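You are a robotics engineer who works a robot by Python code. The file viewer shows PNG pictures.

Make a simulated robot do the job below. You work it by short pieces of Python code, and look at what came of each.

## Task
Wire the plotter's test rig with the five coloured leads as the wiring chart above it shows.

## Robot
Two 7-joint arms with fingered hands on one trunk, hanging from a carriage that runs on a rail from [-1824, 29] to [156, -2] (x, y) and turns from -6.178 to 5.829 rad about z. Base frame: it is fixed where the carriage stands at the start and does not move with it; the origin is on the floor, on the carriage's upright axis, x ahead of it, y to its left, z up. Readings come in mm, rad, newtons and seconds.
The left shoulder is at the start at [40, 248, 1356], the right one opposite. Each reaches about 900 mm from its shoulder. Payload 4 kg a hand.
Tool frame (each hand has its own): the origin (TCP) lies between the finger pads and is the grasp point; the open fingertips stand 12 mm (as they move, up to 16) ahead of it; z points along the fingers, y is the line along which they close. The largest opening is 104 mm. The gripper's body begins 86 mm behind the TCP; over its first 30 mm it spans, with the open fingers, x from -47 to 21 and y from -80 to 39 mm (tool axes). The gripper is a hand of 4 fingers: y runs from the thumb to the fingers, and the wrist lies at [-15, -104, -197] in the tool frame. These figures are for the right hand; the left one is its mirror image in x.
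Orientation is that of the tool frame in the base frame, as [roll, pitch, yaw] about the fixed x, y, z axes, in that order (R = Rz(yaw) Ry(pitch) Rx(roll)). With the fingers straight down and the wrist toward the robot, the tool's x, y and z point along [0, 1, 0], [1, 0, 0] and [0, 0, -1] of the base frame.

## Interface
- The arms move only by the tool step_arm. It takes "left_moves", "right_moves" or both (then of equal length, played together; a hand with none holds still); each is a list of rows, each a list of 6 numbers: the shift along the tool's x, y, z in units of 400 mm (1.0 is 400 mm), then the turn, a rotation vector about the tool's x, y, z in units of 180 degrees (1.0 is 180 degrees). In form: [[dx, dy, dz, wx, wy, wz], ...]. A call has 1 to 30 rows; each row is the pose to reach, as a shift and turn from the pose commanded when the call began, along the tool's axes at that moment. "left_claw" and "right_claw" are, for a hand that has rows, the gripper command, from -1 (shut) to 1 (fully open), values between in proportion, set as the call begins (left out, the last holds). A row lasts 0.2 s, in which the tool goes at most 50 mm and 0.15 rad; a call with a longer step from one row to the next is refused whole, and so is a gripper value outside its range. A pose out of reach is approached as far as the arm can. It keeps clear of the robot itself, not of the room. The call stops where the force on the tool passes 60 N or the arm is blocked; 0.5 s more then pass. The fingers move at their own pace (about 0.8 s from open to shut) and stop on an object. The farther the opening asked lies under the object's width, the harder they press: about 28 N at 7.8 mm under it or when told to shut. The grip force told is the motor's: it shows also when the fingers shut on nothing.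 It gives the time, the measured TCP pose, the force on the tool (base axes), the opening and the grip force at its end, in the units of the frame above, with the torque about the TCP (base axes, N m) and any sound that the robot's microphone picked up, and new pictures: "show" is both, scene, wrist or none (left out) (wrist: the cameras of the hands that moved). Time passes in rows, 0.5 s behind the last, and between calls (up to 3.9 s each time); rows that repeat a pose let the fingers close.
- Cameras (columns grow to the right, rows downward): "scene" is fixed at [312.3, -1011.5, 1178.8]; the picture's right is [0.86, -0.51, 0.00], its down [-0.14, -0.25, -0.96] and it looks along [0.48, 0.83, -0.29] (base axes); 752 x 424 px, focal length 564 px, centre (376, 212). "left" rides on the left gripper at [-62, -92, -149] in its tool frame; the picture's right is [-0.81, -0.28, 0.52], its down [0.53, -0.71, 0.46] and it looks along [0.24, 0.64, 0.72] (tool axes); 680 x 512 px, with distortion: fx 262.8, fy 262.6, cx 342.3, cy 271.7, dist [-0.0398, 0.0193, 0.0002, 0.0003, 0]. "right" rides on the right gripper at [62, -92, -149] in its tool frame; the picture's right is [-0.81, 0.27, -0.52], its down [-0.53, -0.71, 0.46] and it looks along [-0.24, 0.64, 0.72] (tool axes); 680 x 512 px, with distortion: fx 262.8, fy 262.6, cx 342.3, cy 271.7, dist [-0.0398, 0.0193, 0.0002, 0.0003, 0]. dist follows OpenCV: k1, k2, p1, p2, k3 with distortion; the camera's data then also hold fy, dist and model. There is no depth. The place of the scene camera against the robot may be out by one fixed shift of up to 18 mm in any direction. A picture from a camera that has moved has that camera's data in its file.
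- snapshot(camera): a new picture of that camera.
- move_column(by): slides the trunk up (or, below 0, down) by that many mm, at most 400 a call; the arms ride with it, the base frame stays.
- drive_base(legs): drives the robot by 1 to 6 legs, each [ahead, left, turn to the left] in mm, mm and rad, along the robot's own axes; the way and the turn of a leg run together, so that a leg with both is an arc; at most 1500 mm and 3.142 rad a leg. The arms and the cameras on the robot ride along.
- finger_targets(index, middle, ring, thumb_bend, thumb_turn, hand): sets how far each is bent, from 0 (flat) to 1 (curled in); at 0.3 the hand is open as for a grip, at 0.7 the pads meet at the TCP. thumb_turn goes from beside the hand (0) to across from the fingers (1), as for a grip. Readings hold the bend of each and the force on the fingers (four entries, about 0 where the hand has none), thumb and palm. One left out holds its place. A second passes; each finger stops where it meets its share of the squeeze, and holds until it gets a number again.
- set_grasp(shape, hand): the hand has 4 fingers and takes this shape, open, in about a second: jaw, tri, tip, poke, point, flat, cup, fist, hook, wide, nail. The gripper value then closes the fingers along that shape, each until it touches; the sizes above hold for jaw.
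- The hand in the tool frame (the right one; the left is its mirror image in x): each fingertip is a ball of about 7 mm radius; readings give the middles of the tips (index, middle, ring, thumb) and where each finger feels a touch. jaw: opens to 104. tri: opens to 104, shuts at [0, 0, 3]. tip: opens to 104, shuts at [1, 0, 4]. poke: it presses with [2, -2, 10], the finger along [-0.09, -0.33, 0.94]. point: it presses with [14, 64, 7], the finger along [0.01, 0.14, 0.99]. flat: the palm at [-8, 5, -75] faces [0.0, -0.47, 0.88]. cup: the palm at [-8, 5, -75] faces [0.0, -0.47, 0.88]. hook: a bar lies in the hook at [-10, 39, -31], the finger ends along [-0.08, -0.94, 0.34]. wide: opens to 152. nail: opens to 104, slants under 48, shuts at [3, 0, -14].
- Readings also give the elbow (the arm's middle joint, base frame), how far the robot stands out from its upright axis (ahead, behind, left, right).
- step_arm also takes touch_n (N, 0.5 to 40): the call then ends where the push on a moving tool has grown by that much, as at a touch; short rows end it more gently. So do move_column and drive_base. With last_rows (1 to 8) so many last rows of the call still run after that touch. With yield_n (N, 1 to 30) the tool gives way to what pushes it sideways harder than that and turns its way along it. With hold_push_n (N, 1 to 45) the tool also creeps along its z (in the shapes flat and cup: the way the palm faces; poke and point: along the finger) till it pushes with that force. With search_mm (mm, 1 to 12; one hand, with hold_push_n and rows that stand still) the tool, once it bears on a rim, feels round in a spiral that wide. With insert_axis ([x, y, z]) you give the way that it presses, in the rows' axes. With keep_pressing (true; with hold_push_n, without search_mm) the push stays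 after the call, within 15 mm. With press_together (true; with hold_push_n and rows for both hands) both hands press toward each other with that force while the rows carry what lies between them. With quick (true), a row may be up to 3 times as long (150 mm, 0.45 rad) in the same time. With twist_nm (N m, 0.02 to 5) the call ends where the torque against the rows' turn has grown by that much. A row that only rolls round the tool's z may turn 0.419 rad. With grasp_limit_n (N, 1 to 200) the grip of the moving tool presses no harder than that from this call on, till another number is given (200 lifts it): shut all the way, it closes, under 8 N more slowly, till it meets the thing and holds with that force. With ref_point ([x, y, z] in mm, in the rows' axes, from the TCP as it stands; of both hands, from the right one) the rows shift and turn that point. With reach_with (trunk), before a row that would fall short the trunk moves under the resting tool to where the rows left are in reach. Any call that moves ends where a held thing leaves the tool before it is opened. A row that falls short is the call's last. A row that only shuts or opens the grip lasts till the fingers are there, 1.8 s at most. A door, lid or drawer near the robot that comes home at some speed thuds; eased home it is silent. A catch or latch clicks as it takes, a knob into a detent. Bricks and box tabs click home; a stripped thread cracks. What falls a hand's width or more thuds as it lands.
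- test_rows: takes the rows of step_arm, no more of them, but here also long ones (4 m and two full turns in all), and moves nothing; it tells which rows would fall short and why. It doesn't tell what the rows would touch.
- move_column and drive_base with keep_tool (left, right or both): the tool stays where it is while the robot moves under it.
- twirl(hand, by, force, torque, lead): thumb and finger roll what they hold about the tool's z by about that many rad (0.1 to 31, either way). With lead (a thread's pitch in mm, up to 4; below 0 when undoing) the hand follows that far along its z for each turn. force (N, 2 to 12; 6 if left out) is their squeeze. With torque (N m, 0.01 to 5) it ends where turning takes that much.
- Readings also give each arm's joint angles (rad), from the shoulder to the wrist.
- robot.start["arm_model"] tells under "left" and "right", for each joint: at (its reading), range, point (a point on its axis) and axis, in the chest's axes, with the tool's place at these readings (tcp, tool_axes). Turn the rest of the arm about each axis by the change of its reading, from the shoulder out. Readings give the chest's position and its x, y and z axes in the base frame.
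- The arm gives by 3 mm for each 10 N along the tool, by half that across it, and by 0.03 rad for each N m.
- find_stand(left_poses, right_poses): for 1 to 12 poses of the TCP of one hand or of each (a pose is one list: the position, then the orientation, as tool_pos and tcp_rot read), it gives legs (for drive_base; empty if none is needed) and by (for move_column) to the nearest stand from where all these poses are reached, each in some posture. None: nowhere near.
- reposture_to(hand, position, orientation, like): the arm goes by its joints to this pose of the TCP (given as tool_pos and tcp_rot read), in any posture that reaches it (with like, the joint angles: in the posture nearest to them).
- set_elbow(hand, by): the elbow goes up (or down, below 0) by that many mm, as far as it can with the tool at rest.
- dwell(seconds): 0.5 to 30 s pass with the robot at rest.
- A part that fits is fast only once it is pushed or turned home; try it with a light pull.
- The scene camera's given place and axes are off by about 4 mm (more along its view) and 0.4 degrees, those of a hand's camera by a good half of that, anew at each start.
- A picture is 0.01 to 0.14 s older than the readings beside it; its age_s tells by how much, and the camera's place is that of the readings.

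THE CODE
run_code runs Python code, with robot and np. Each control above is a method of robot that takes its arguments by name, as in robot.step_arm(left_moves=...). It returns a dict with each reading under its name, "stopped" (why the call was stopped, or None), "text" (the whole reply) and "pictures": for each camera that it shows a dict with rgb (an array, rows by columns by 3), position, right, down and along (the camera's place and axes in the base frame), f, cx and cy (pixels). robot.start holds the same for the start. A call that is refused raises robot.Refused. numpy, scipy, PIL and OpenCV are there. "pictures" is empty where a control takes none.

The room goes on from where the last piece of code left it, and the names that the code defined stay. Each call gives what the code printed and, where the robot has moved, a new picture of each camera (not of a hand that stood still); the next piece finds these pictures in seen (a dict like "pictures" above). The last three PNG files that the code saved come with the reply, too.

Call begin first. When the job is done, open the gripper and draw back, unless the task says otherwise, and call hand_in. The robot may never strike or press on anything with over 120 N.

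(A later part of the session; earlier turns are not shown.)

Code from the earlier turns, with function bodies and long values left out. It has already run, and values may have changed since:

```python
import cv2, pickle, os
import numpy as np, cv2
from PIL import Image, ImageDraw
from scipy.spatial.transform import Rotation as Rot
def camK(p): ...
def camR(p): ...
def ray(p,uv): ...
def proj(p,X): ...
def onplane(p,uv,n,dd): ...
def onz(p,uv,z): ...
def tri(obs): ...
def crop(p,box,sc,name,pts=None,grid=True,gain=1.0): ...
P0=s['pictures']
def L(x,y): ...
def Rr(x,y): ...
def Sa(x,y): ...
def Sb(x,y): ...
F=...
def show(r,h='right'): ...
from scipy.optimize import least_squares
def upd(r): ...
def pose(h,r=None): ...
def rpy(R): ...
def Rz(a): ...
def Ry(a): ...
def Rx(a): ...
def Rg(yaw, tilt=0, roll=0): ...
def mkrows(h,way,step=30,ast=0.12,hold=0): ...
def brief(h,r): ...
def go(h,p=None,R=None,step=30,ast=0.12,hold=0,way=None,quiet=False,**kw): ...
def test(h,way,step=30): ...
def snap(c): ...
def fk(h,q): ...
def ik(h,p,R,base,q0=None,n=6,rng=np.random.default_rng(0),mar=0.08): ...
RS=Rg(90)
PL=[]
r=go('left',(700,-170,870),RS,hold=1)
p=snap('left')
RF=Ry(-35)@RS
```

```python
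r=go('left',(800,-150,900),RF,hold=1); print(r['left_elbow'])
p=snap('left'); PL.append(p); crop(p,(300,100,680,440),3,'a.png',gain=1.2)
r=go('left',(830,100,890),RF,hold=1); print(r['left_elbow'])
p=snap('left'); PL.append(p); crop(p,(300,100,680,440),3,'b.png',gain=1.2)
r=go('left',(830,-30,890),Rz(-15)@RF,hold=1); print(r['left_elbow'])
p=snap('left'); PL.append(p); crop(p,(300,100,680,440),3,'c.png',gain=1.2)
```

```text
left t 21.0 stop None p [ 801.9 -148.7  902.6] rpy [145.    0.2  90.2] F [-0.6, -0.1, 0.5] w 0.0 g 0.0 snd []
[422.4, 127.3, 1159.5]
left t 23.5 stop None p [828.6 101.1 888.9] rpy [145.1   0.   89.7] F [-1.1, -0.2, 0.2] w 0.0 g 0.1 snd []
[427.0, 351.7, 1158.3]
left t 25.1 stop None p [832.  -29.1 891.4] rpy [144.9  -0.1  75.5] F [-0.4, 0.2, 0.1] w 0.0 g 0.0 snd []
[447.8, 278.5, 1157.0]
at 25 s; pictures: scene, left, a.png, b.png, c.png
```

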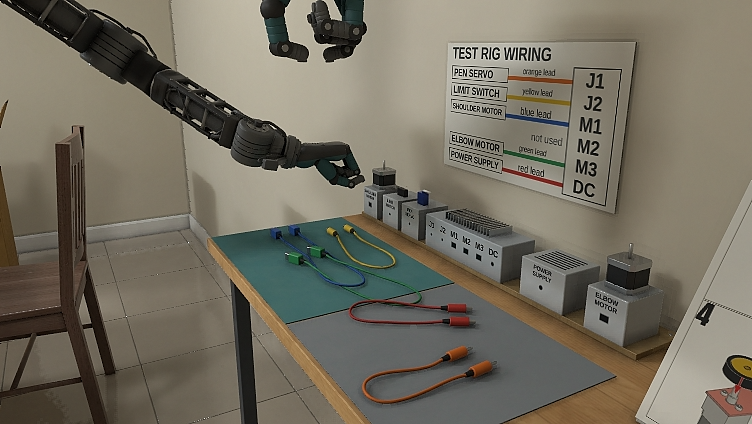

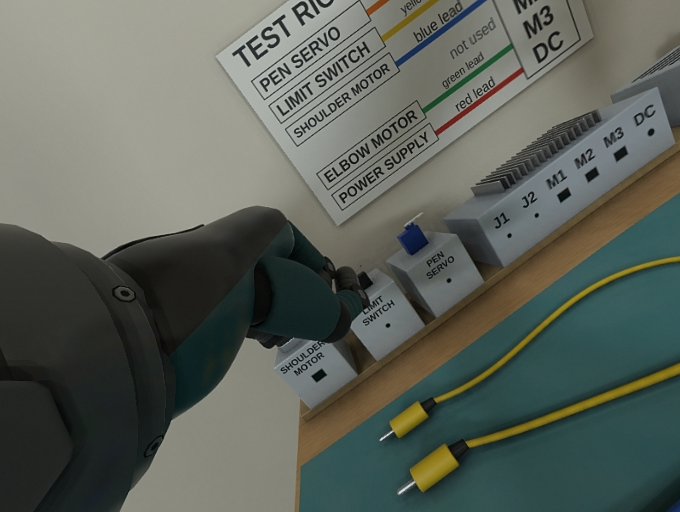

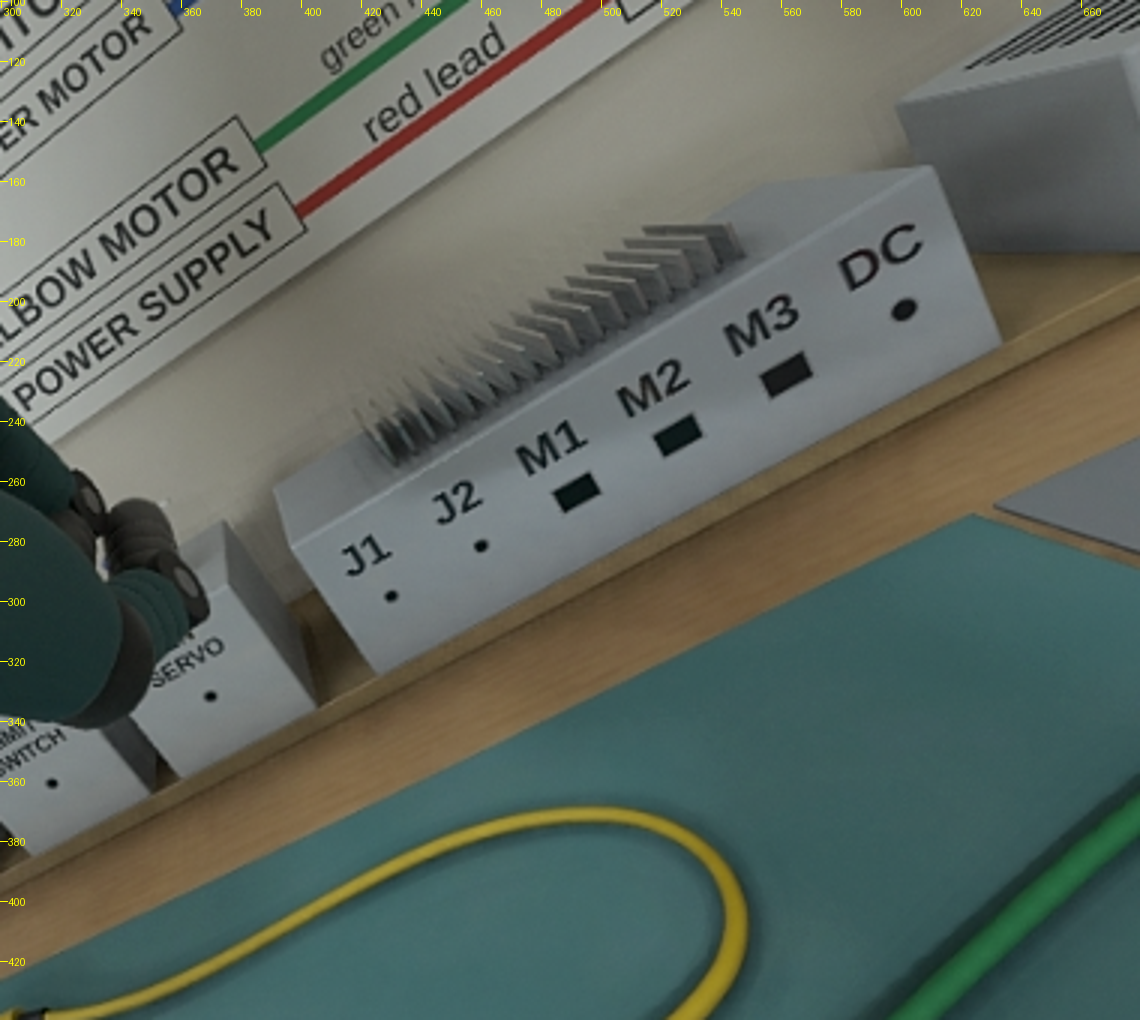

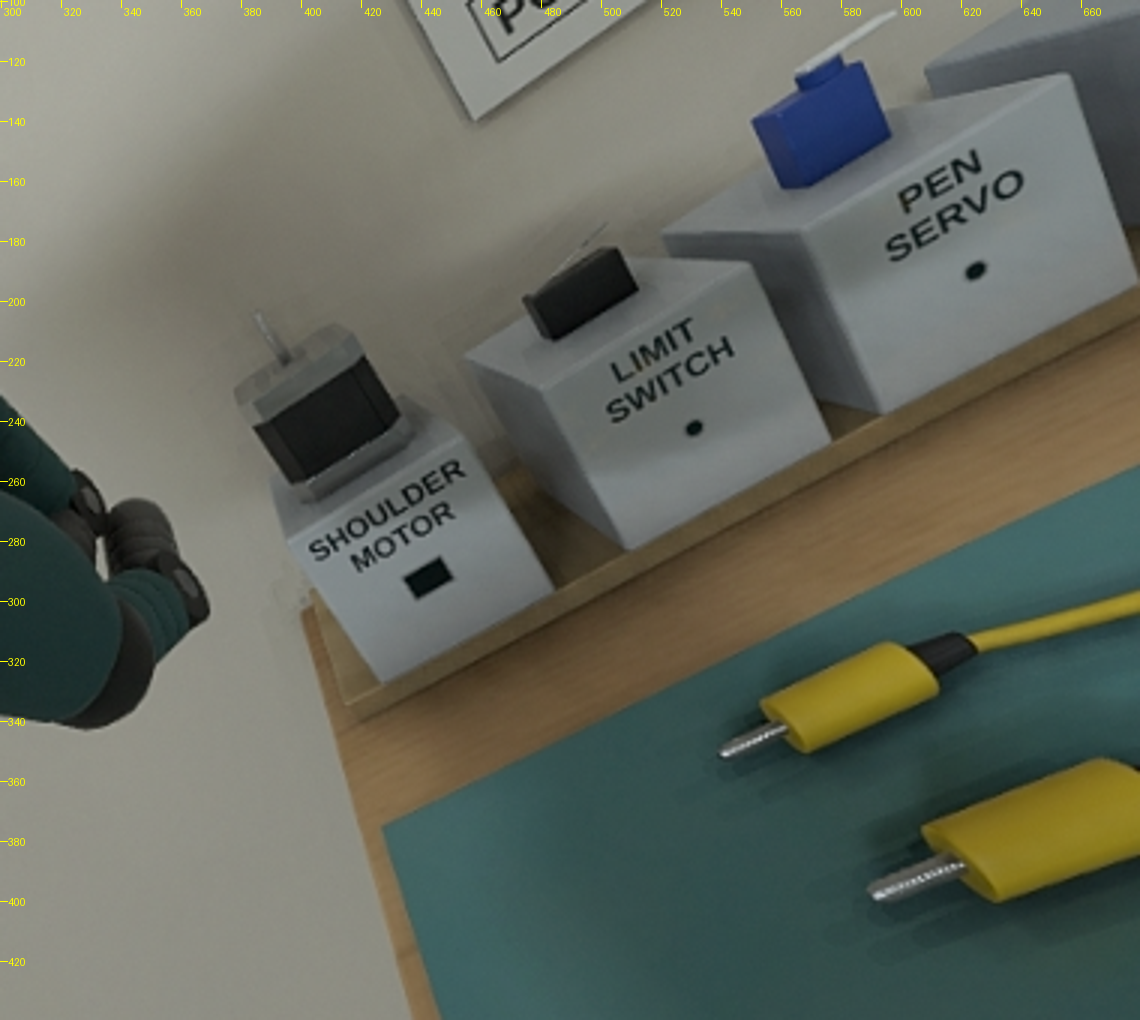

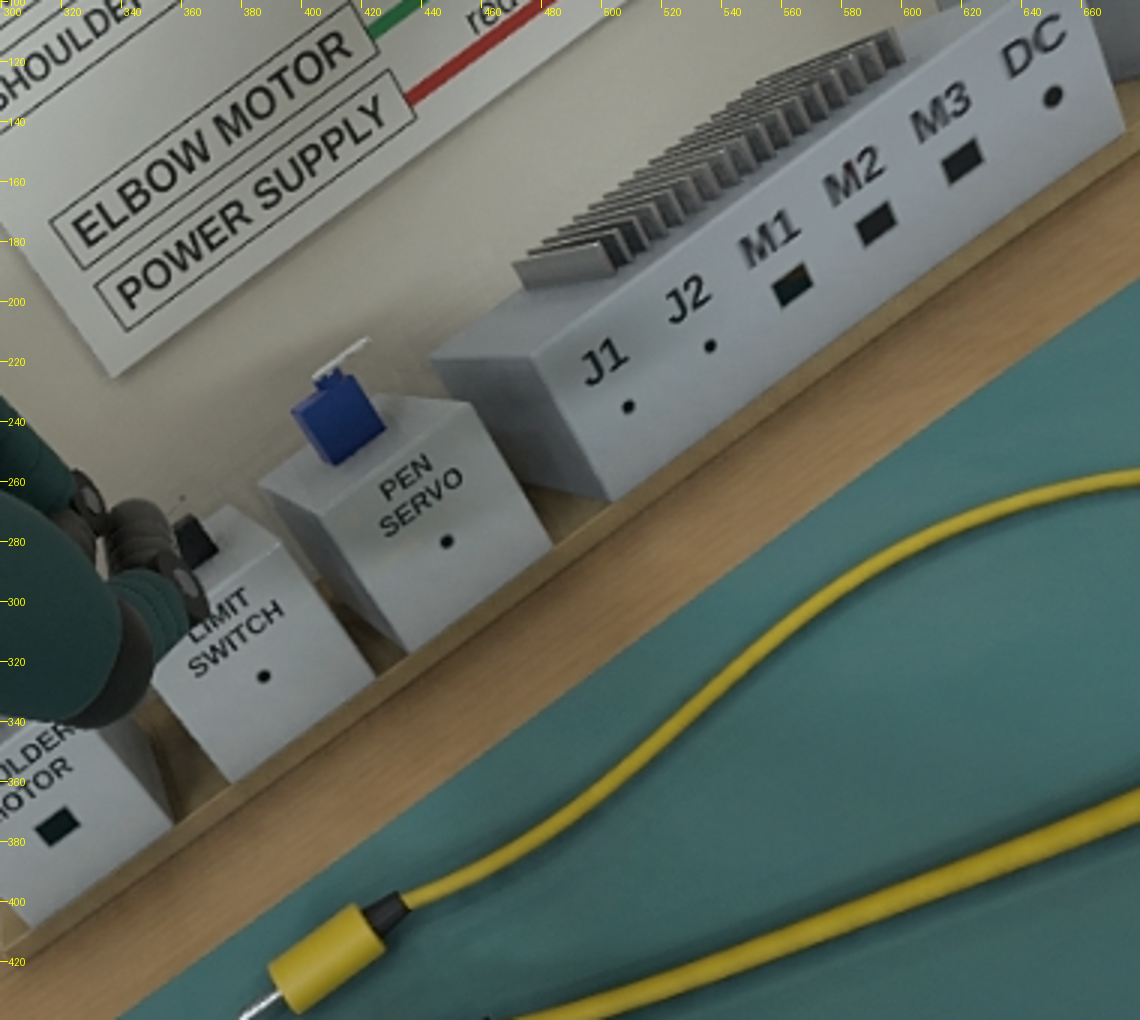

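```python
r=go('left',(780,-60,930),Rz(25)@Ry(-15)@RS,hold=1); p=snap('left'); PL.append(p)
r=go('left',(720,-20,930),Rx(-25)@Rz(-20)@Ry(-25)@RS,hold=1); p=snap('left'); PL.append(p)
r=go('left',(600,200,1130),RS,hold=1); p=snap('left'); PL.append(p)
SOCK0={'SH':(895,33,835),'LS':(894.5,-52,835),'PS':(894.4,-127,834),'J1':(894,-202,833.5),'J2':(894,-236,833.5),'M1':(894,-270,833),'M2':(893,-304,833),'M3':(893,-338.5,833),'DC':(893,-373,832),'PW':(893,-479,831),'EL':(892,-590,830)}
SSZ={'SH':(6.5,4.5),'M1':(6.5,4.5),'M2':(6.5,4.5),'M3':(6.5,4.5),'EL':(6.5,4.5),'DC':(3.2,3.2),'PW':(3.2,3.2)}
lib3='''
def rect(p,X,ay,az,hw,hh,res=0.25):
    ys=np.arange(-hw,hw+1e-6,res); zs=np.arange(-hh,hh+1e-6,res)
    G=np.array(X)[None,None]+ys[None,:,None]*np.array(ay)+zs[:,None,None]*np.array(az)
    uv=proj(p,G.reshape(-1,3)).reshape(len(zs),len(ys),2).astype(np.float32)
    ok=uv[...,0].min()>0 and uv[...,1].min()>0 and uv[...,0].max()<p['rgb'].shape[1]-1 and uv[...,1].max()<p['rgb'].shape[0]-1
    return cv2.remap(p['rgb'],uv[...,0],uv[...,1],cv2.INTER_CUBIC),G,ok
def findsock(p,k,X):
    X=np.array(X,float); a,b=SSZ.get(k,(2.2,2.2))
    if (X-p['position'])@p['along']<50 or p['position'][0]>X[0]-30: return None
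    v=X-p['position']; v/=np.linalg.norm(v)
    if v@p['along']<0.55: return None
    dist=np.linalg.norm(X-p['position']); m=max(3.,2.2*dist/p['f'])
    for it in range(4):
        ex=4 if it==0 else 0
        im,G,ok=rect(p,X,(0,-1,0),(0,0,-1),a+m+ex,min(b+m+ex,b+6))
        if not ok: return None
        g=im.astype(float).mean(2)
        bord=np.r_[g[0],g[-1],g[:,0],g[:,-1]]; bg=np.median(bord); mn=g.min()
        if bg-mn<18: return None
        w=np.clip((bg-g)/(bg-mn)-0.25,0,0.5)
        n,lab=cv2.connectedComponents((w>0).astype(np.uint8))
        cy,cx=np.array(g.shape)//2; yy,xx=np.mgrid[:g.shape[0],:g.shape[1]]
        sc=[(w*(lab==i)*np.exp(-((yy-cy)**2+(xx-cx)**2)/(2*16**2))).sum() for i in range(1,n)]
        w=w*(lab==1+int(np.argmax(sc)))
        X=(G*w[...,None]).sum((0,1))/w.sum()
    q=np.abs(bord-bg).max()/(bg-mn)
    if q>0.45 or im[0].astype(float).mean(0).ptp()>25 if False else q>0.45: return None
    return proj(p,X),im,q
def corr(p,c):
    R=camR(p); q=dict(p); q['position']=np.array(p['position'])+R@c[:3]
    Rn=R@Rot.from_rotvec(np.radians(c[3:6])).as_matrix(); q['right'],q['down'],q['along']=Rn.T
    return q
'''
open('lib3.py','w').write(lib3); exec(lib3)
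OBS=[]
def collect(p,cam,S,c=np.zeros(6)):
    out=[]
    for k,X in S.items():
        f=findsock(corr(p,c),k,X)
        if f is not None: out.append((cam,p,k,f[0],f[1]))
    return out
for p in [P0['left']]+PL: OBS+=collect(p,'left',SOCK0)
OBS+=collect(P0['right'],'right',SOCK0)
def mosaic(O,name):
    W=Image.new('RGB',(1400,80*((len(O)+13)//14))); d=ImageDraw.Draw(W)
    for i,o in enumerate(O):
        W.paste(Image.fromarray(o[4]),(100*(i%14),80*(i//14))); d.text((100*(i%14),80*(i//14)),o[2],fill=(255,255,0))
    W.save(name)
mosaic(OBS,'a.png'); print(len(OBS))
```

```text
left t 27.1 stop None p [779.3 -63.1 929.5] rpy [165.    0.2 114.6] F [1.1, -0.1, 0.7] w 0.0 g 0.1 snd []
left t 29.2 stop None p [719.7 -18.1 930.3] rpy [146.4  23.2  68.4] F [-0.4, 0.4, 0.2] w 0.0 g 0.1 snd []
left t 32.1 stop None p [ 601.8  199.8 1130.1] rpy [-179.9    0.1   89.8] F [-0.9, 0.1, 0.5] w 0.0 g 0.1 snd []
82
at 32 s; pictures: scene, left, a.png
```

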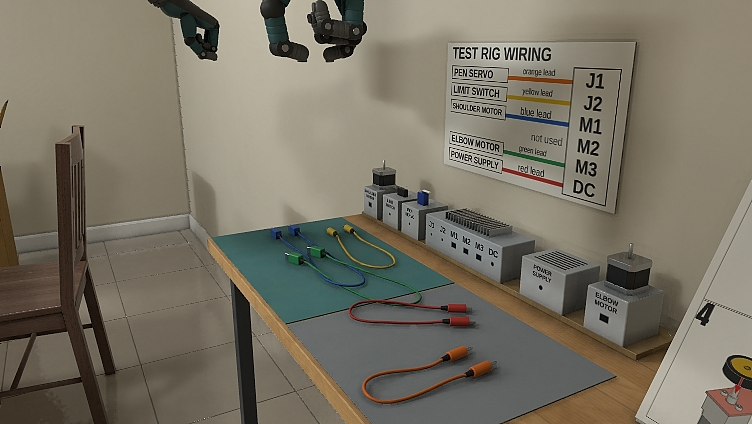

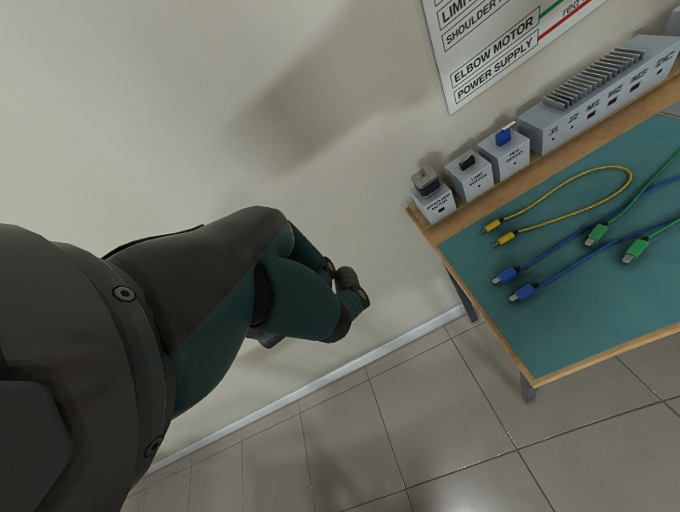

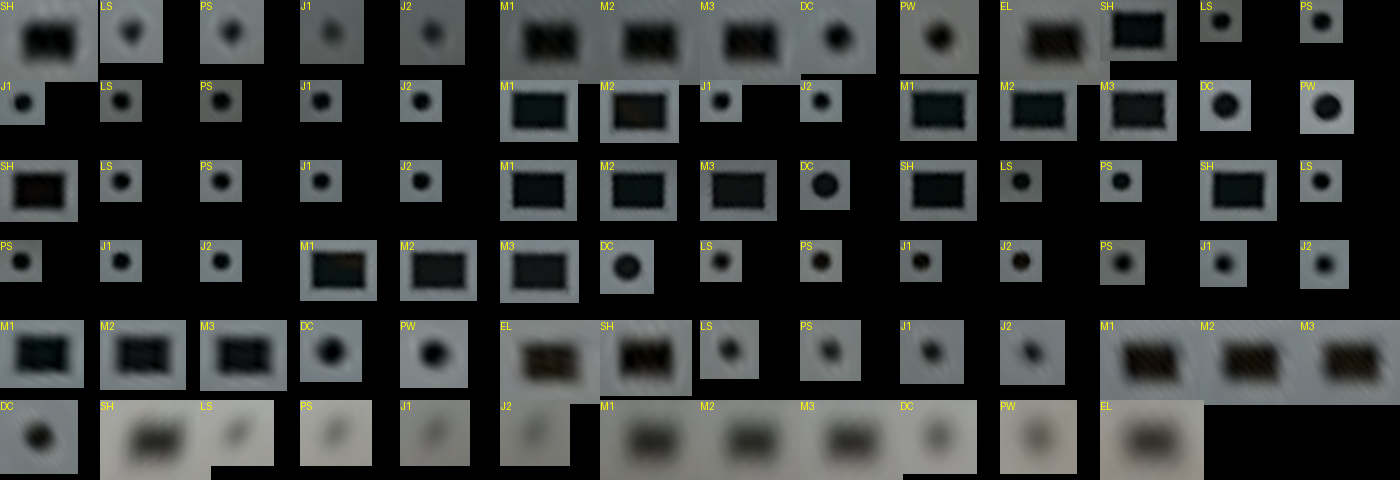

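```python
r=upd(robot.set_grasp(shape='tri',hand='right'))
r=upd(robot.drive_base(legs=[[0,0,0.785]])); print(r['stopped'],r['robot x, y, heading'],r['chest position']); brief('left',r); brief('right',r); print(r['right_elbow'],r['right_joint angles'])
for nm,p,R in [('SH',(865,33,833),Rg(0)),('M1',(865,-270,833),Rg(0)),('EL',(865,-590,833),Rg(0)),('y',(810,-23,808),Rg(90)),('g',(650,-130,808),Rg(80)),('r',(770,-440,808),Rg(-35))]:
    o=ik('right',p,R,(150,-2,45,1290),n=6)
    print(nm)
    for e,q,pts in o:
        if e<1: print('   ',q,pts[3])
```

```text
None [152.8, 0.2, 0.8] [150.3, -2.8, 1353.3]
left t 35.6 stop None p [ 318.1  462.4 1129.5] rpy [-180.     0.2  135.8] F [0.0, -0.6, 0.5] w 0.0 g 0.0 snd []
right t 35.6 stop None p [ 770.1  -50.8 1148.8] rpy [180.   0. 136.] F [0.0, -0.1, -0.7] w 96.8 g 0.1 snd []
[517.6, -256.2, 1614.1] [-0.023, 2.562, -0.696, 2.238, 0.909, 0.086, 1.363]
SH
    [ 1.24  0.72 -1.79  0.95 -1.84  1.64 -0.47] [ 664.15 -111.08 1198.02]
    [ 0.82  0.65 -0.9   0.95  0.63 -1.89  2.49] [ 629.49 -123.52 1118.05]
    [ 0.82  0.65 -0.9   0.95  0.63 -1.89  2.5 ] [ 629.78 -123.61 1118.51]
M1
    [ 0.12  0.42  0.6   1.38 -0.39 -1.79  1.6 ] [ 500.97 -210.8  1005.78]
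    [-0.12  1.14 -0.12  1.38  0.68 -1.68  2.28] [ 570.67 -346.41 1147.39]
EL
    [ 0.06  0.79  1.16  0.73  2.78  1.22 -1.95] [ 548.85 -309.63 1083.91]
    [ 2.85  1.67  2.43  0.73 -1.61  0.85 -1.34] [ 586.08 -371.12 1234.63]
    [-0.1   0.86  0.96  0.73 -0.08 -1.24  1.31] [ 537.23 -335.9  1095.69]
    [ 0.32  1.5  -1.46  0.73  1.68 -0.8   1.8 ] [ 595.1  -362.88 1241.16]
    [ 0.87  0.83  2.11  0.73  1.38  0.77 -2.24] [ 636.24 -231.37 1149.55]
y
    [ 0.34  1.28 -0.97  1.81 -2.78  1.04 -1.43] [ 607.53 -325.12 1185.43]
    [ 0.34  1.28 -0.97  1.81 -2.78  1.04 -1.43] [ 607.53 -325.12 1185.43]
    [ 0.44  1.3  -1.09  1.81  0.37 -1.03  1.75] [ 612.67 -321.94 1193.  ]
    [ 0.48  1.3  -1.14  1.81  0.37 -1.02  1.76] [ 614.86 -320.46 1196.29]
    [ 1.51  1.25 -2.34  1.81  0.44 -0.92  2.06] [ 652.81 -275.65 1260.68]
g
    [-0.05  1.55 -1.03  2.27  0.07 -1.23  2.35] [ 592.98 -368.33 1257.66]
    [-0.72  0.08  0.35  2.27 -0.18 -1.13  0.86] [ 244.82 -311.37 1029.14]
    [-0.76  0.2   0.3   2.27 -0.17 -1.15  0.98] [ 267.03 -341.55 1041.61]
r
    [ 1.08  1.61 -2.04  1.28 -1.59  1.23 -0.45] [ 587.8  -375.39 1271.31]
    [ 0.42  0.28  1.41  1.28 -1.01 -1.6   1.51] [ 528.52 -143.84 1014.92]
at 36 s; pictures: scene, right, left
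```

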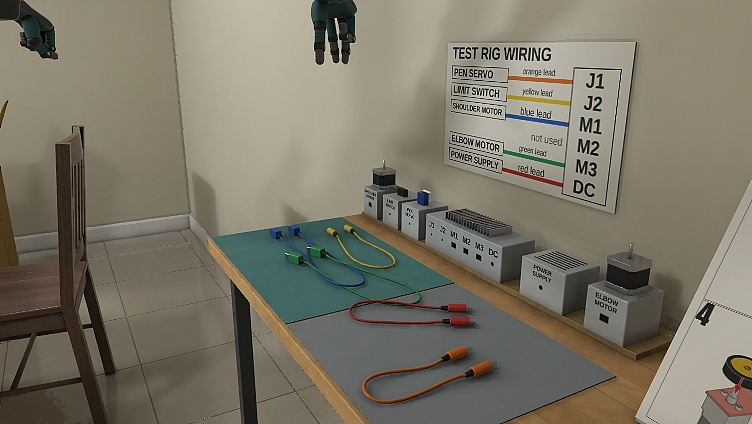

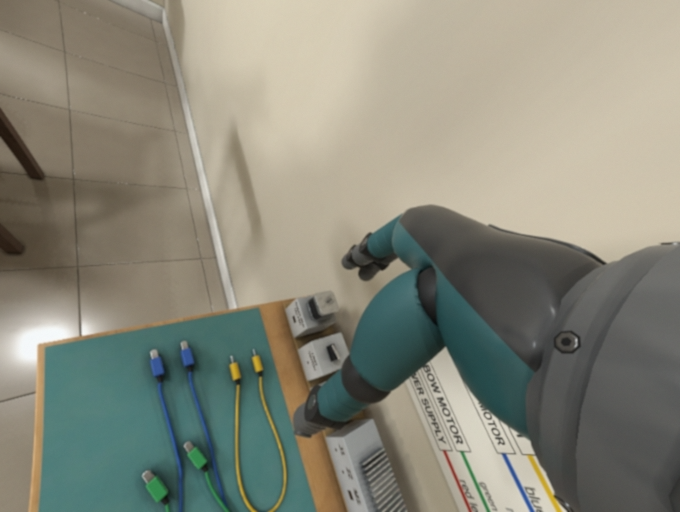

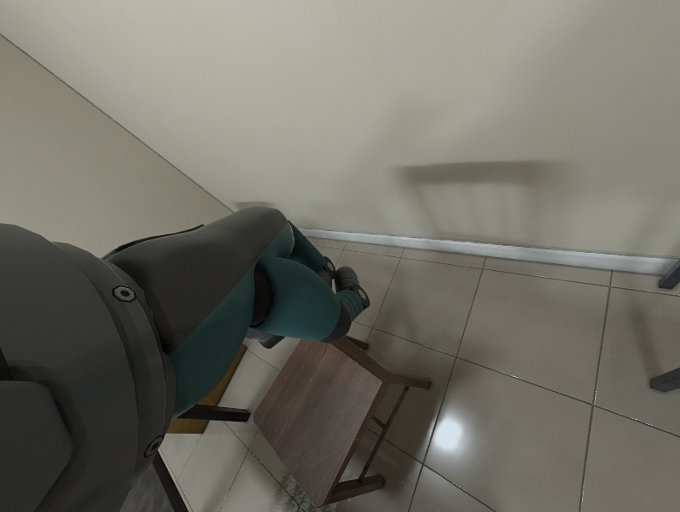

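```python
print(test('right',[((760,-130,1000),Rg(90))]))
r=go('right',(760,-130,1020),Rg(90)); print(r['right_elbow'],r['right_joint angles'])
r=upd(robot.move_column(by=-55)); brief('right',r); print(r['chest position'])
PR=[]
r=go('right',(760,-130,900),Rg(90),hold=1,claw=-0.3); print(r['right_elbow'],r['right_joint angles']); PR.append(snap('right'))
```

```text
every row is in reach
right fingertips at the last pose, as now bent (base frame): [[819.0, -121.0, 996.0], [819.0, -139.0, 995.0], [753.0, -155.0, 1054.0], [700.0, -129.0, 998.0]]
right t 39.6 stop None p [ 760.  -129.3 1017.8] rpy [180.   -0.1  90. ] F [-0.1, 0.0, 0.1] w 96.8 g 0.0 snd []
[558.2, -379.4, 1457.8] [0.4, 1.997, -1.117, 2.316, 0.518, -0.841, 1.927]
right t 40.9 stop None p [ 760.1 -128.7  964.8] rpy [180.    0.1  90.1] F [-0.4, 0.2, -0.5] w 96.8 g 0.1 snd []
[150.4, -3.2, 1299.5]
right t 42.2 stop None p [ 760.2 -129.8  899.1] rpy [180.    0.1  90.1] F [0.1, 0.2, -0.7] w 40.7 g 4.4 snd []
[584.4, -373.0, 1359.3] [0.342, 1.829, -1.182, 2.204, 0.34, -0.86, 2.021]
at 42 s; pictures: scene, right, left
```

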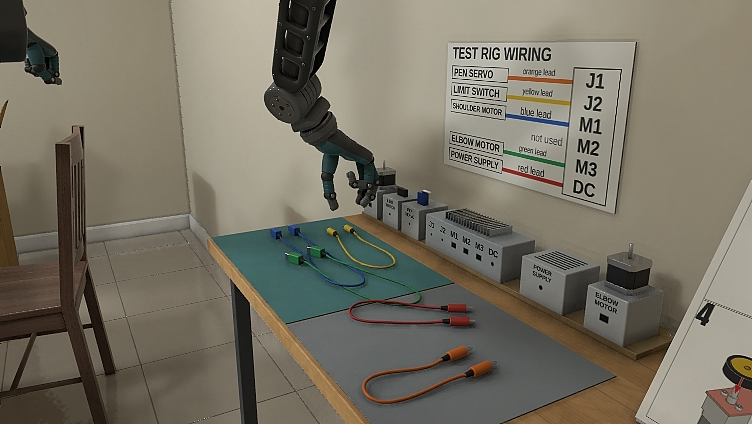

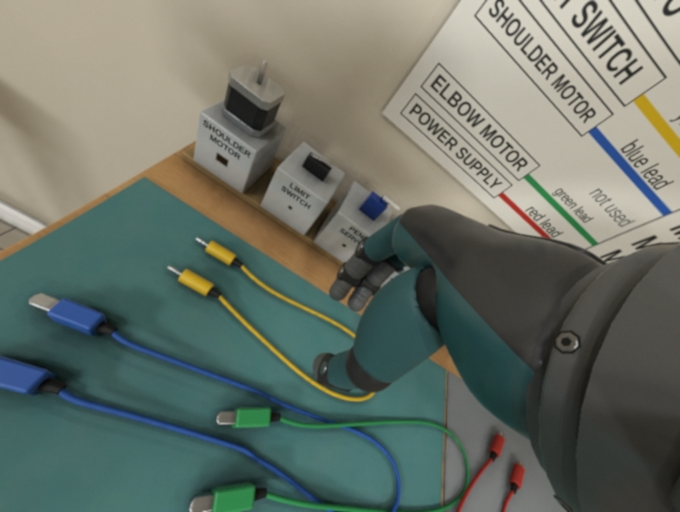

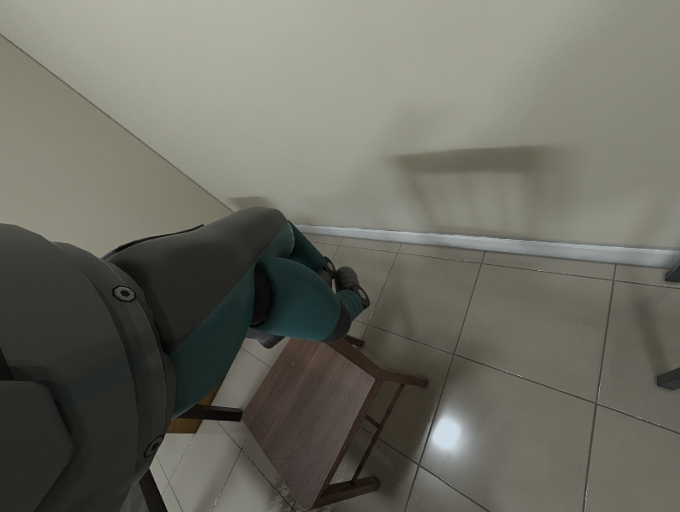

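```python
for p_,R_ in [((780,-330,880),Rg(90)),((770,-480,880),Rg(70)),((750,-570,890),Rg(45)),((790,-400,900),Ry(-30)@Rg(70)),((760,-480,880),Rg(0,25)),((770,-290,880),Rg(0,25)),((780,-100,880),Rg(10,25)),((760,-220,880),Rg(45,10)),((800,-130,900),Ry(-30)@Rg(80))]:
    t=test('right',[(p_,R_)])
    if not t.startswith('every'): print(t); continue
    r=go('right',p_,R_,hold=2); print('    ',r['right_elbow'],r['right_joint angles']); PR.append(snap('right'))
W=Image.new('RGB',(680*3,512*3))
for i,p in enumerate(PR[1:10]): W.paste(Image.fromarray(p['rgb']),(680*(i%3),512*(i//3)))
W.save('b.png')
O2=[]
for p in PR: O2+=collect(p,'right',SOCK0)
mosaic(O2,'a.png')
```

```text
right t 44.2 stop None p [ 778.4 -331.5  879.5] rpy [180.    0.1  90.1] F [-0.07, -0.43, -0.34] w 34.7 g 0.1 snd []
     [535.7, -400.6, 1394.5] [0.536, 2.021, -1.709, 1.929, -0.251, -0.363, 2.475]
right t 45.7 stop None p [ 770.8 -480.   879.9] rpy [-179.5   -0.1   69.8] F [0.2, -0.78, 0.0] w 34.7 g 0.0 snd []
     [503.1, -424.2, 1388.4] [0.752, 2.082, -1.991, 1.7, -0.154, -0.243, 2.573]
right t 46.9 stop None p [ 749.  -569.4  889.7] rpy [179.7  -0.4  45.1] F [0.01, -0.6, -0.2] w 34.7 g 0.0 snd []
     [513.1, -414.3, 1393.1] [0.641, 2.054, -2.023, 1.583, 0.244, -0.264, 2.618]
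right t 48.7 stop None p [ 791.3 -399.2  898.7] rpy [151.5  -9.5  72.2] F [-0.07, 0.55, 0.05] w 34.7 g 0.1 snd []
     [460.7, -453.6, 1330.9] [1.22, 2.129, -2.353, 1.92, -0.661, -0.894, 2.82]
right t 51.4 stop None p [ 758.1 -479.4  880.5] rpy [-179.7  -25.1    0.1] F [-0.14, -0.1, -0.06] w 34.7 g 0.1 snd []
     [438.7, -460.4, 1316.7] [1.368, 2.197, -2.231, 1.862, 0.468, -0.995, 2.859]
right t 53.4 stop None p [ 771.2 -290.2  879.3] rpy [179.8 -25.    0.2] F [-0.45, 0.42, -0.07] w 34.7 g 0.0 snd []
     [516.6, -424.0, 1254.1] [1.784, 1.943, -2.489, 2.049, 0.49, -1.489, 3.018]
right hand would fall short: row 2, 3, 4, 5, 6, 7 (row 2: joint 3, 7 at its end (1 is at the shoulder); short by 28.0 mm and 0.017 rad; another posture of the arm reaches the last pose; with reach_with the robot looks for a place from which the rows are in reach)
right fingertips at the last pose, as now bent (base frame): [[795.0, -124.0, 881.0], [778.0, -127.0, 873.0], [734.0, -102.0, 920.0], [777.0, -75.0, 878.0]]
right t 55.3 stop None p [ 759.6 -220.4  879.5] rpy [179.9  -9.9  44.7] F [-0.12, 0.43, -0.35] w 34.7 g 0.1 snd []
     [521.6, -426.3, 1287.0] [1.543, 1.913, -2.307, 2.14, 0.387, -1.189, 2.391]
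right t 57.1 stop None p [ 800.5 -130.6  902.2] rpy [150.6  -5.2  81.3] F [-0.1, -0.01, 0.32] w 34.7 g 0.1 snd []
     [600.9, -361.2, 1287.3] [1.33, 1.587, -2.32, 2.121, -0.262, -1.393, 2.464]
at 57 s; pictures: scene, right, a.png
```

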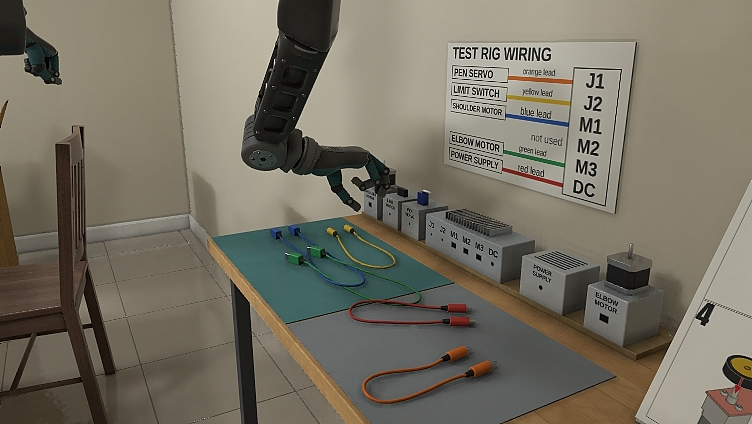

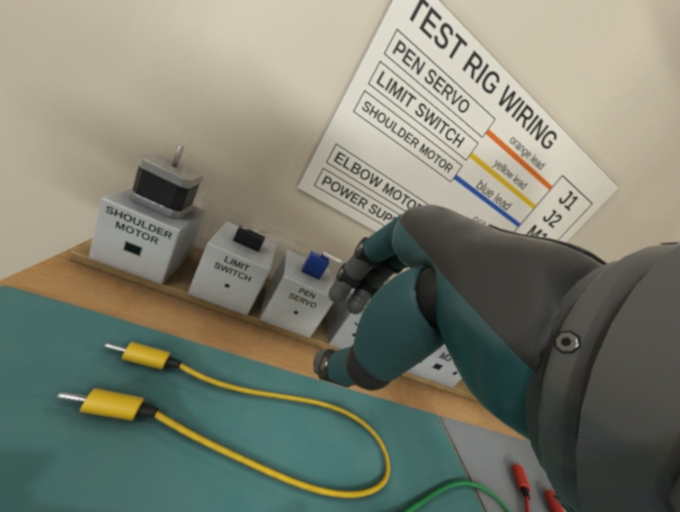

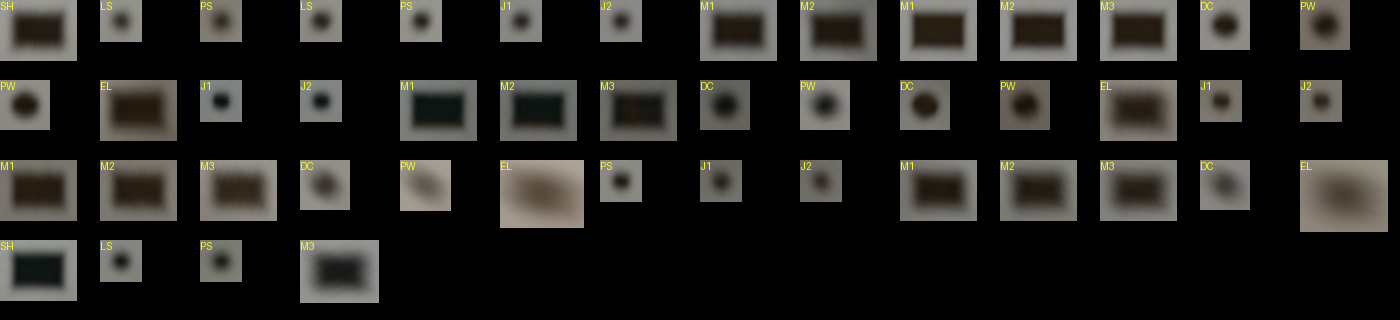

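```python
ALL=OBS+O2
SC=[snap('scene') for i in range(1)]
sc_obs={k:F[k][2] for k in SOCK0}
keys=list(SOCK0)
def BA(ALL,sp=0.4,sr=0.08,verbose=True):
    pics=[]; idx=[]
    for o in ALL:
        for i,q in enumerate(pics):
            if q is o[1]: break
        else: pics.append(o[1]); i=len(pics)-1
        idx.append(i)
    grp=[[o for o,j in zip(ALL,idx) if j==i] for i in range(len(pics))]
    def f(x,det=False):
        S=x[:33].reshape(11,3); c={'left':x[33:39],'right':x[39:45]}; cs=x[45:51]; pp=x[51:].reshape(-1,6); res=[];d=[]
        for i,g in enumerate(grp):
            q=corr(pics[i],c[g[0][0]]+pp[i])
            e=np.atleast_2d(proj(q,[S[keys.index(o[2])] for o in g]))-np.array([o[3] for o in g])
            res.append(e.ravel()/0.15); d.append(e)
        e=proj(corr(P0['scene'],cs),S)-np.array([sc_obs[k] for k in keys]); res.append(e.ravel()/0.3); d.append(e)
        res+= [(pp/np.array([sp]*3+[sr]*3)).ravel(),x[33:45]/np.array(([2.5]*3+[0.3]*3)*2),cs/np.array([12]*3+[0.4]*3)]
        return d if det else np.concatenate(res)
    x0=np.r_[np.array([SOCK0[k] for k in keys],float).ravel(),np.zeros(18+6*len(pics))]
    sol=least_squares(f,x0,loss='soft_l1',max_nfev=15); x=sol.x
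    if verbose:
        for k,X in zip(keys,x[:33].reshape(11,3)): print(k,X)
        print(x[33:51].reshape(3,6))
        for g,e,q in zip(grp,f(x,True),x[51:].reshape(-1,6)): print(g[0][0],len(g),np.abs(e).max().round(2),q)
        print(f(x,True)[-1].T)
    return dict(zip(keys,x[:33].reshape(11,3))),{'left':x[33:39],'right':x[39:45],'scene':x[45:51]}
SOCK,CC=BA(ALL)
```

```text
SH [895.06  32.98 835.06]
LS [894.51 -51.95 834.98]
PS [ 894.47 -126.91  834.04]
J1 [ 894.06 -201.86  833.54]
J2 [ 893.97 -235.97  833.43]
M1 [ 893.94 -270.02  833.  ]
M2 [ 893.04 -304.04  833.07]
M3 [ 893.01 -338.5   832.99]
DC [ 893.08 -372.95  832.14]
PW [ 892.93 -479.04  831.03]
EL [ 891.95 -590.07  830.06]
[[ 0.02  0.05 -0.14 -0.13  0.02 -0.12]
 [-0.04 -0.05  0.36 -0.04  0.1  -0.14]
 [-0.03  0.03 -0.   -0.38 -0.47  0.13]]
left 11 0.28 [-0.01 -0.02 -0.01  0.2  -0.06 -0.07]
left 4 0.5 [ 0.01  0.01 -0.01  0.    0.06  0.04]
left 6 0.28 [-0.02 -0.05 -0.01  0.2  -0.06 -0.08]
left 7 0.76 [-0.05  0.    0.03 -0.05 -0.28 -0.08]
left 9 1.39 [-0.01  0.08 -0.07 -0.34  0.02  0.16]
left 3 0.46 [ 0.05 -0.02 -0.06  0.1   0.34 -0.06]
left 9 0.84 [ 0.04  0.06 -0.03 -0.25  0.14  0.16]
left 4 0.28 [-0.02  0.03  0.02 -0.12 -0.11  0.03]
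left 9 0.44 [ 0.01 -0.01  0.    0.04 -0.04  0.02]
left 9 0.66 [ 0.01 -0.02 -0.    0.1   0.02 -0.2 ]
right 11 0.18 [-0.01 -0.   -0.    0.02 -0.13  0.01]
right 3 1.23 [-0.02  0.01  0.01 -0.07 -0.05 -0.03]
right 6 2.58 [-0.05 -0.01  0.03 -0.04 -0.08 -0.08]
right 5 2.84 [ 0.03  0.05  0.07 -0.25  0.26 -0.06]
right 2 4.18 [ 0.01 -0.04  0.    0.15  0.02  0.07]
right 7 2.15 [-0.04 -0.    0.02 -0.   -0.09  0.02]
right 3 4.4 [ 0.02 -0.04  0.06  0.17  0.14  0.03]
right 8 3.02 [ 0.07 -0.01  0.11 -0.02  0.36 -0.08]
right 8 3.22 [-0.03  0.01  0.03 -0.09 -0.22  0.03]
right 4 2.42 [-0.02 -0.02  0.02  0.09 -0.1   0.01]
[[-0.21  0.03 -0.02 -0.16 -0.04 -0.04 -0.27  0.04 -0.05  0.44  0.38]
 [-1.46 -1.2  -0.92 -0.65 -0.26  0.09  0.1   0.3   0.83  2.02  3.51]]
at 57 s; pictures: none, as the robot has not moved
```

```python
import inspect
_ls=least_squares
def BA2(*a,**k):
    global least_squares
    least_squares=lambda f,x0,**kw:_ls(f,x0,method='lm',max_nfev=3000)
    try: return BA(*a,**k)
    finally: least_squares=_ls
SOCK,CC=BA2(ALL)
```

```text
SH [897.8   32.09 837.04]
LS [896.53 -52.83 837.06]
PS [ 895.43 -127.85  837.08]
J1 [ 894.34 -202.84  837.1 ]
J2 [ 893.77 -236.82  837.16]
M1 [ 893.3  -270.81  837.15]
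M2 [ 892.7  -304.84  837.24]
M3 [ 892.18 -338.82  837.25]
DC [ 891.66 -372.84  837.28]
PW [ 890.06 -477.84  837.41]
EL [ 888.49 -587.9   837.4 ]
[[-1.   -0.72 -1.87  0.18 -0.   -0.24]
 [ 0.47 -2.7   2.86 -0.11 -0.    0.03]
 [-6.15  4.36  5.36  0.07 -0.07  0.12]]
left 11 0.11 [-0.23  0.09 -0.25  0.05 -0.01  0.02]
left 4 0.08 [ 0.05  0.54 -0.31 -0.04  0.08  0.04]
left 6 0.07 [ 0.05 -0.5  -0.18  0.11  0.01 -0.05]
left 7 0.08 [-0.4  -0.18  0.49 -0.05 -0.17 -0.05]
left 9 0.04 [-0.25  0.38 -0.25 -0.11 -0.07  0.  ]
left 3 0.07 [ 0.43 -0.58 -0.08  0.08  0.06 -0.08]
left 9 0.08 [ 0.47  0.17  0.43 -0.07 -0.    0.08]
left 4 0.1 [ 0.16  0.13  0.48 -0.04 -0.01 -0.01]
left 9 0.1 [-0.07 -0.26 -0.26  0.08  0.09  0.03]
left 9 0.13 [-0.24  0.18 -0.13  0.    0.02 -0.01]
right 11 0.12 [ 0.04 -0.09 -0.28  0.12 -0.01 -0.09]
right 3 0.1 [ 0.35  0.07  0.43 -0.05  0.09  0.04]
right 6 0.15 [-0.3   0.12 -0.07 -0.01 -0.1   0.04]
right 5 0.06 [-0.31  0.45  0.26 -0.11 -0.04  0.01]
right 2 0.08 [ 0.02 -0.48  0.17  0.08  0.01  0.03]
right 7 0.14 [-0.19 -0.09 -0.5   0.05 -0.04 -0.09]
right 3 0.07 [-0.35  0.08 -0.29 -0.08 -0.05  0.07]
right 8 0.09 [ 0.42 -0.05  0.38 -0.06  0.06 -0.02]
right 8 0.07 [-0.03 -0.12 -0.14  0.01  0.04  0.05]
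right 4 0.11 [ 0.36  0.04  0.12  0.03  0.03 -0.04]
[[-0.12  0.16 -0.   -0.06 -0.01 -0.04  0.07  0.19 -0.12 -0.06  0.  ]
 [-0.04  0.1  -0.12 -0.19  0.07  0.15  0.03  0.06 -0.03 -0.06  0.01]]
at 57 s; pictures: none, as the robot has not moved
```

```python
def C(p,cam): return corr(p,CC[cam])
PLc=[C(p,'left') for p in PL]; PRc=[C(p,'right') for p in PR]
pickle.dump((SOCK,CC),open('cal.pkl','wb'))
def tiles(items,name,sc=8,hw=40,hh=32,cols=2,gain=1.3):
    ims=[]
    for p,X,pts in items:
        u,v=proj(p,X); ims.append(crop(p,(round(u)-hw,round(v)-hh,round(u)+hw,round(v)+hh),sc,None,gain=gain,pts=None if pts is None else proj(p,pts)))
    w,h=ims[0].size; W=Image.new('RGB',(w*cols,h*((len(ims)+cols-1)//cols)))
    for i,im in enumerate(ims): W.paste(im,(w*(i%cols),h*(i//cols)))
    W.save(name)
tiles([(PLc[i],(811,-20,812),None) for i in (0,4,5,6)],'a.png',sc=7,hw=50,hh=36)
tiles([(PLc[1],(652,-128,814),None),(PLc[2],(652,-128,814),None),(PLc[0],(669,20,814),None),(PLc[0],(700,-118,814),None)],'b.png',sc=7,hw=50,hh=40)
def m3(x,y,b): return (b[0]+x/3-0.5,b[1]+y/3-0.5)
print(tri([(PLc[1],m3(877,186,(300,0))),(PLc[2],m3(494,472,(300,0))),(PLc[3],m3(973,514,(300,100)))]))
print(tri([(PLc[0],(340+7/4-.5,100+520/4-.5)),(PLc[4],m3(382,827,(300,100)))]))
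```

```text
(array([ 847.85, -341.91,  798.9 ]), [[0.1, -0.7], [-0.1, -0.4], [0.7, 1.1]])
(array([ 615.59,   29.84, 1003.83]), [[-4.7, -0.2], [-0.9, -0.2]])
at 57 s; pictures: a.png, b.png
```

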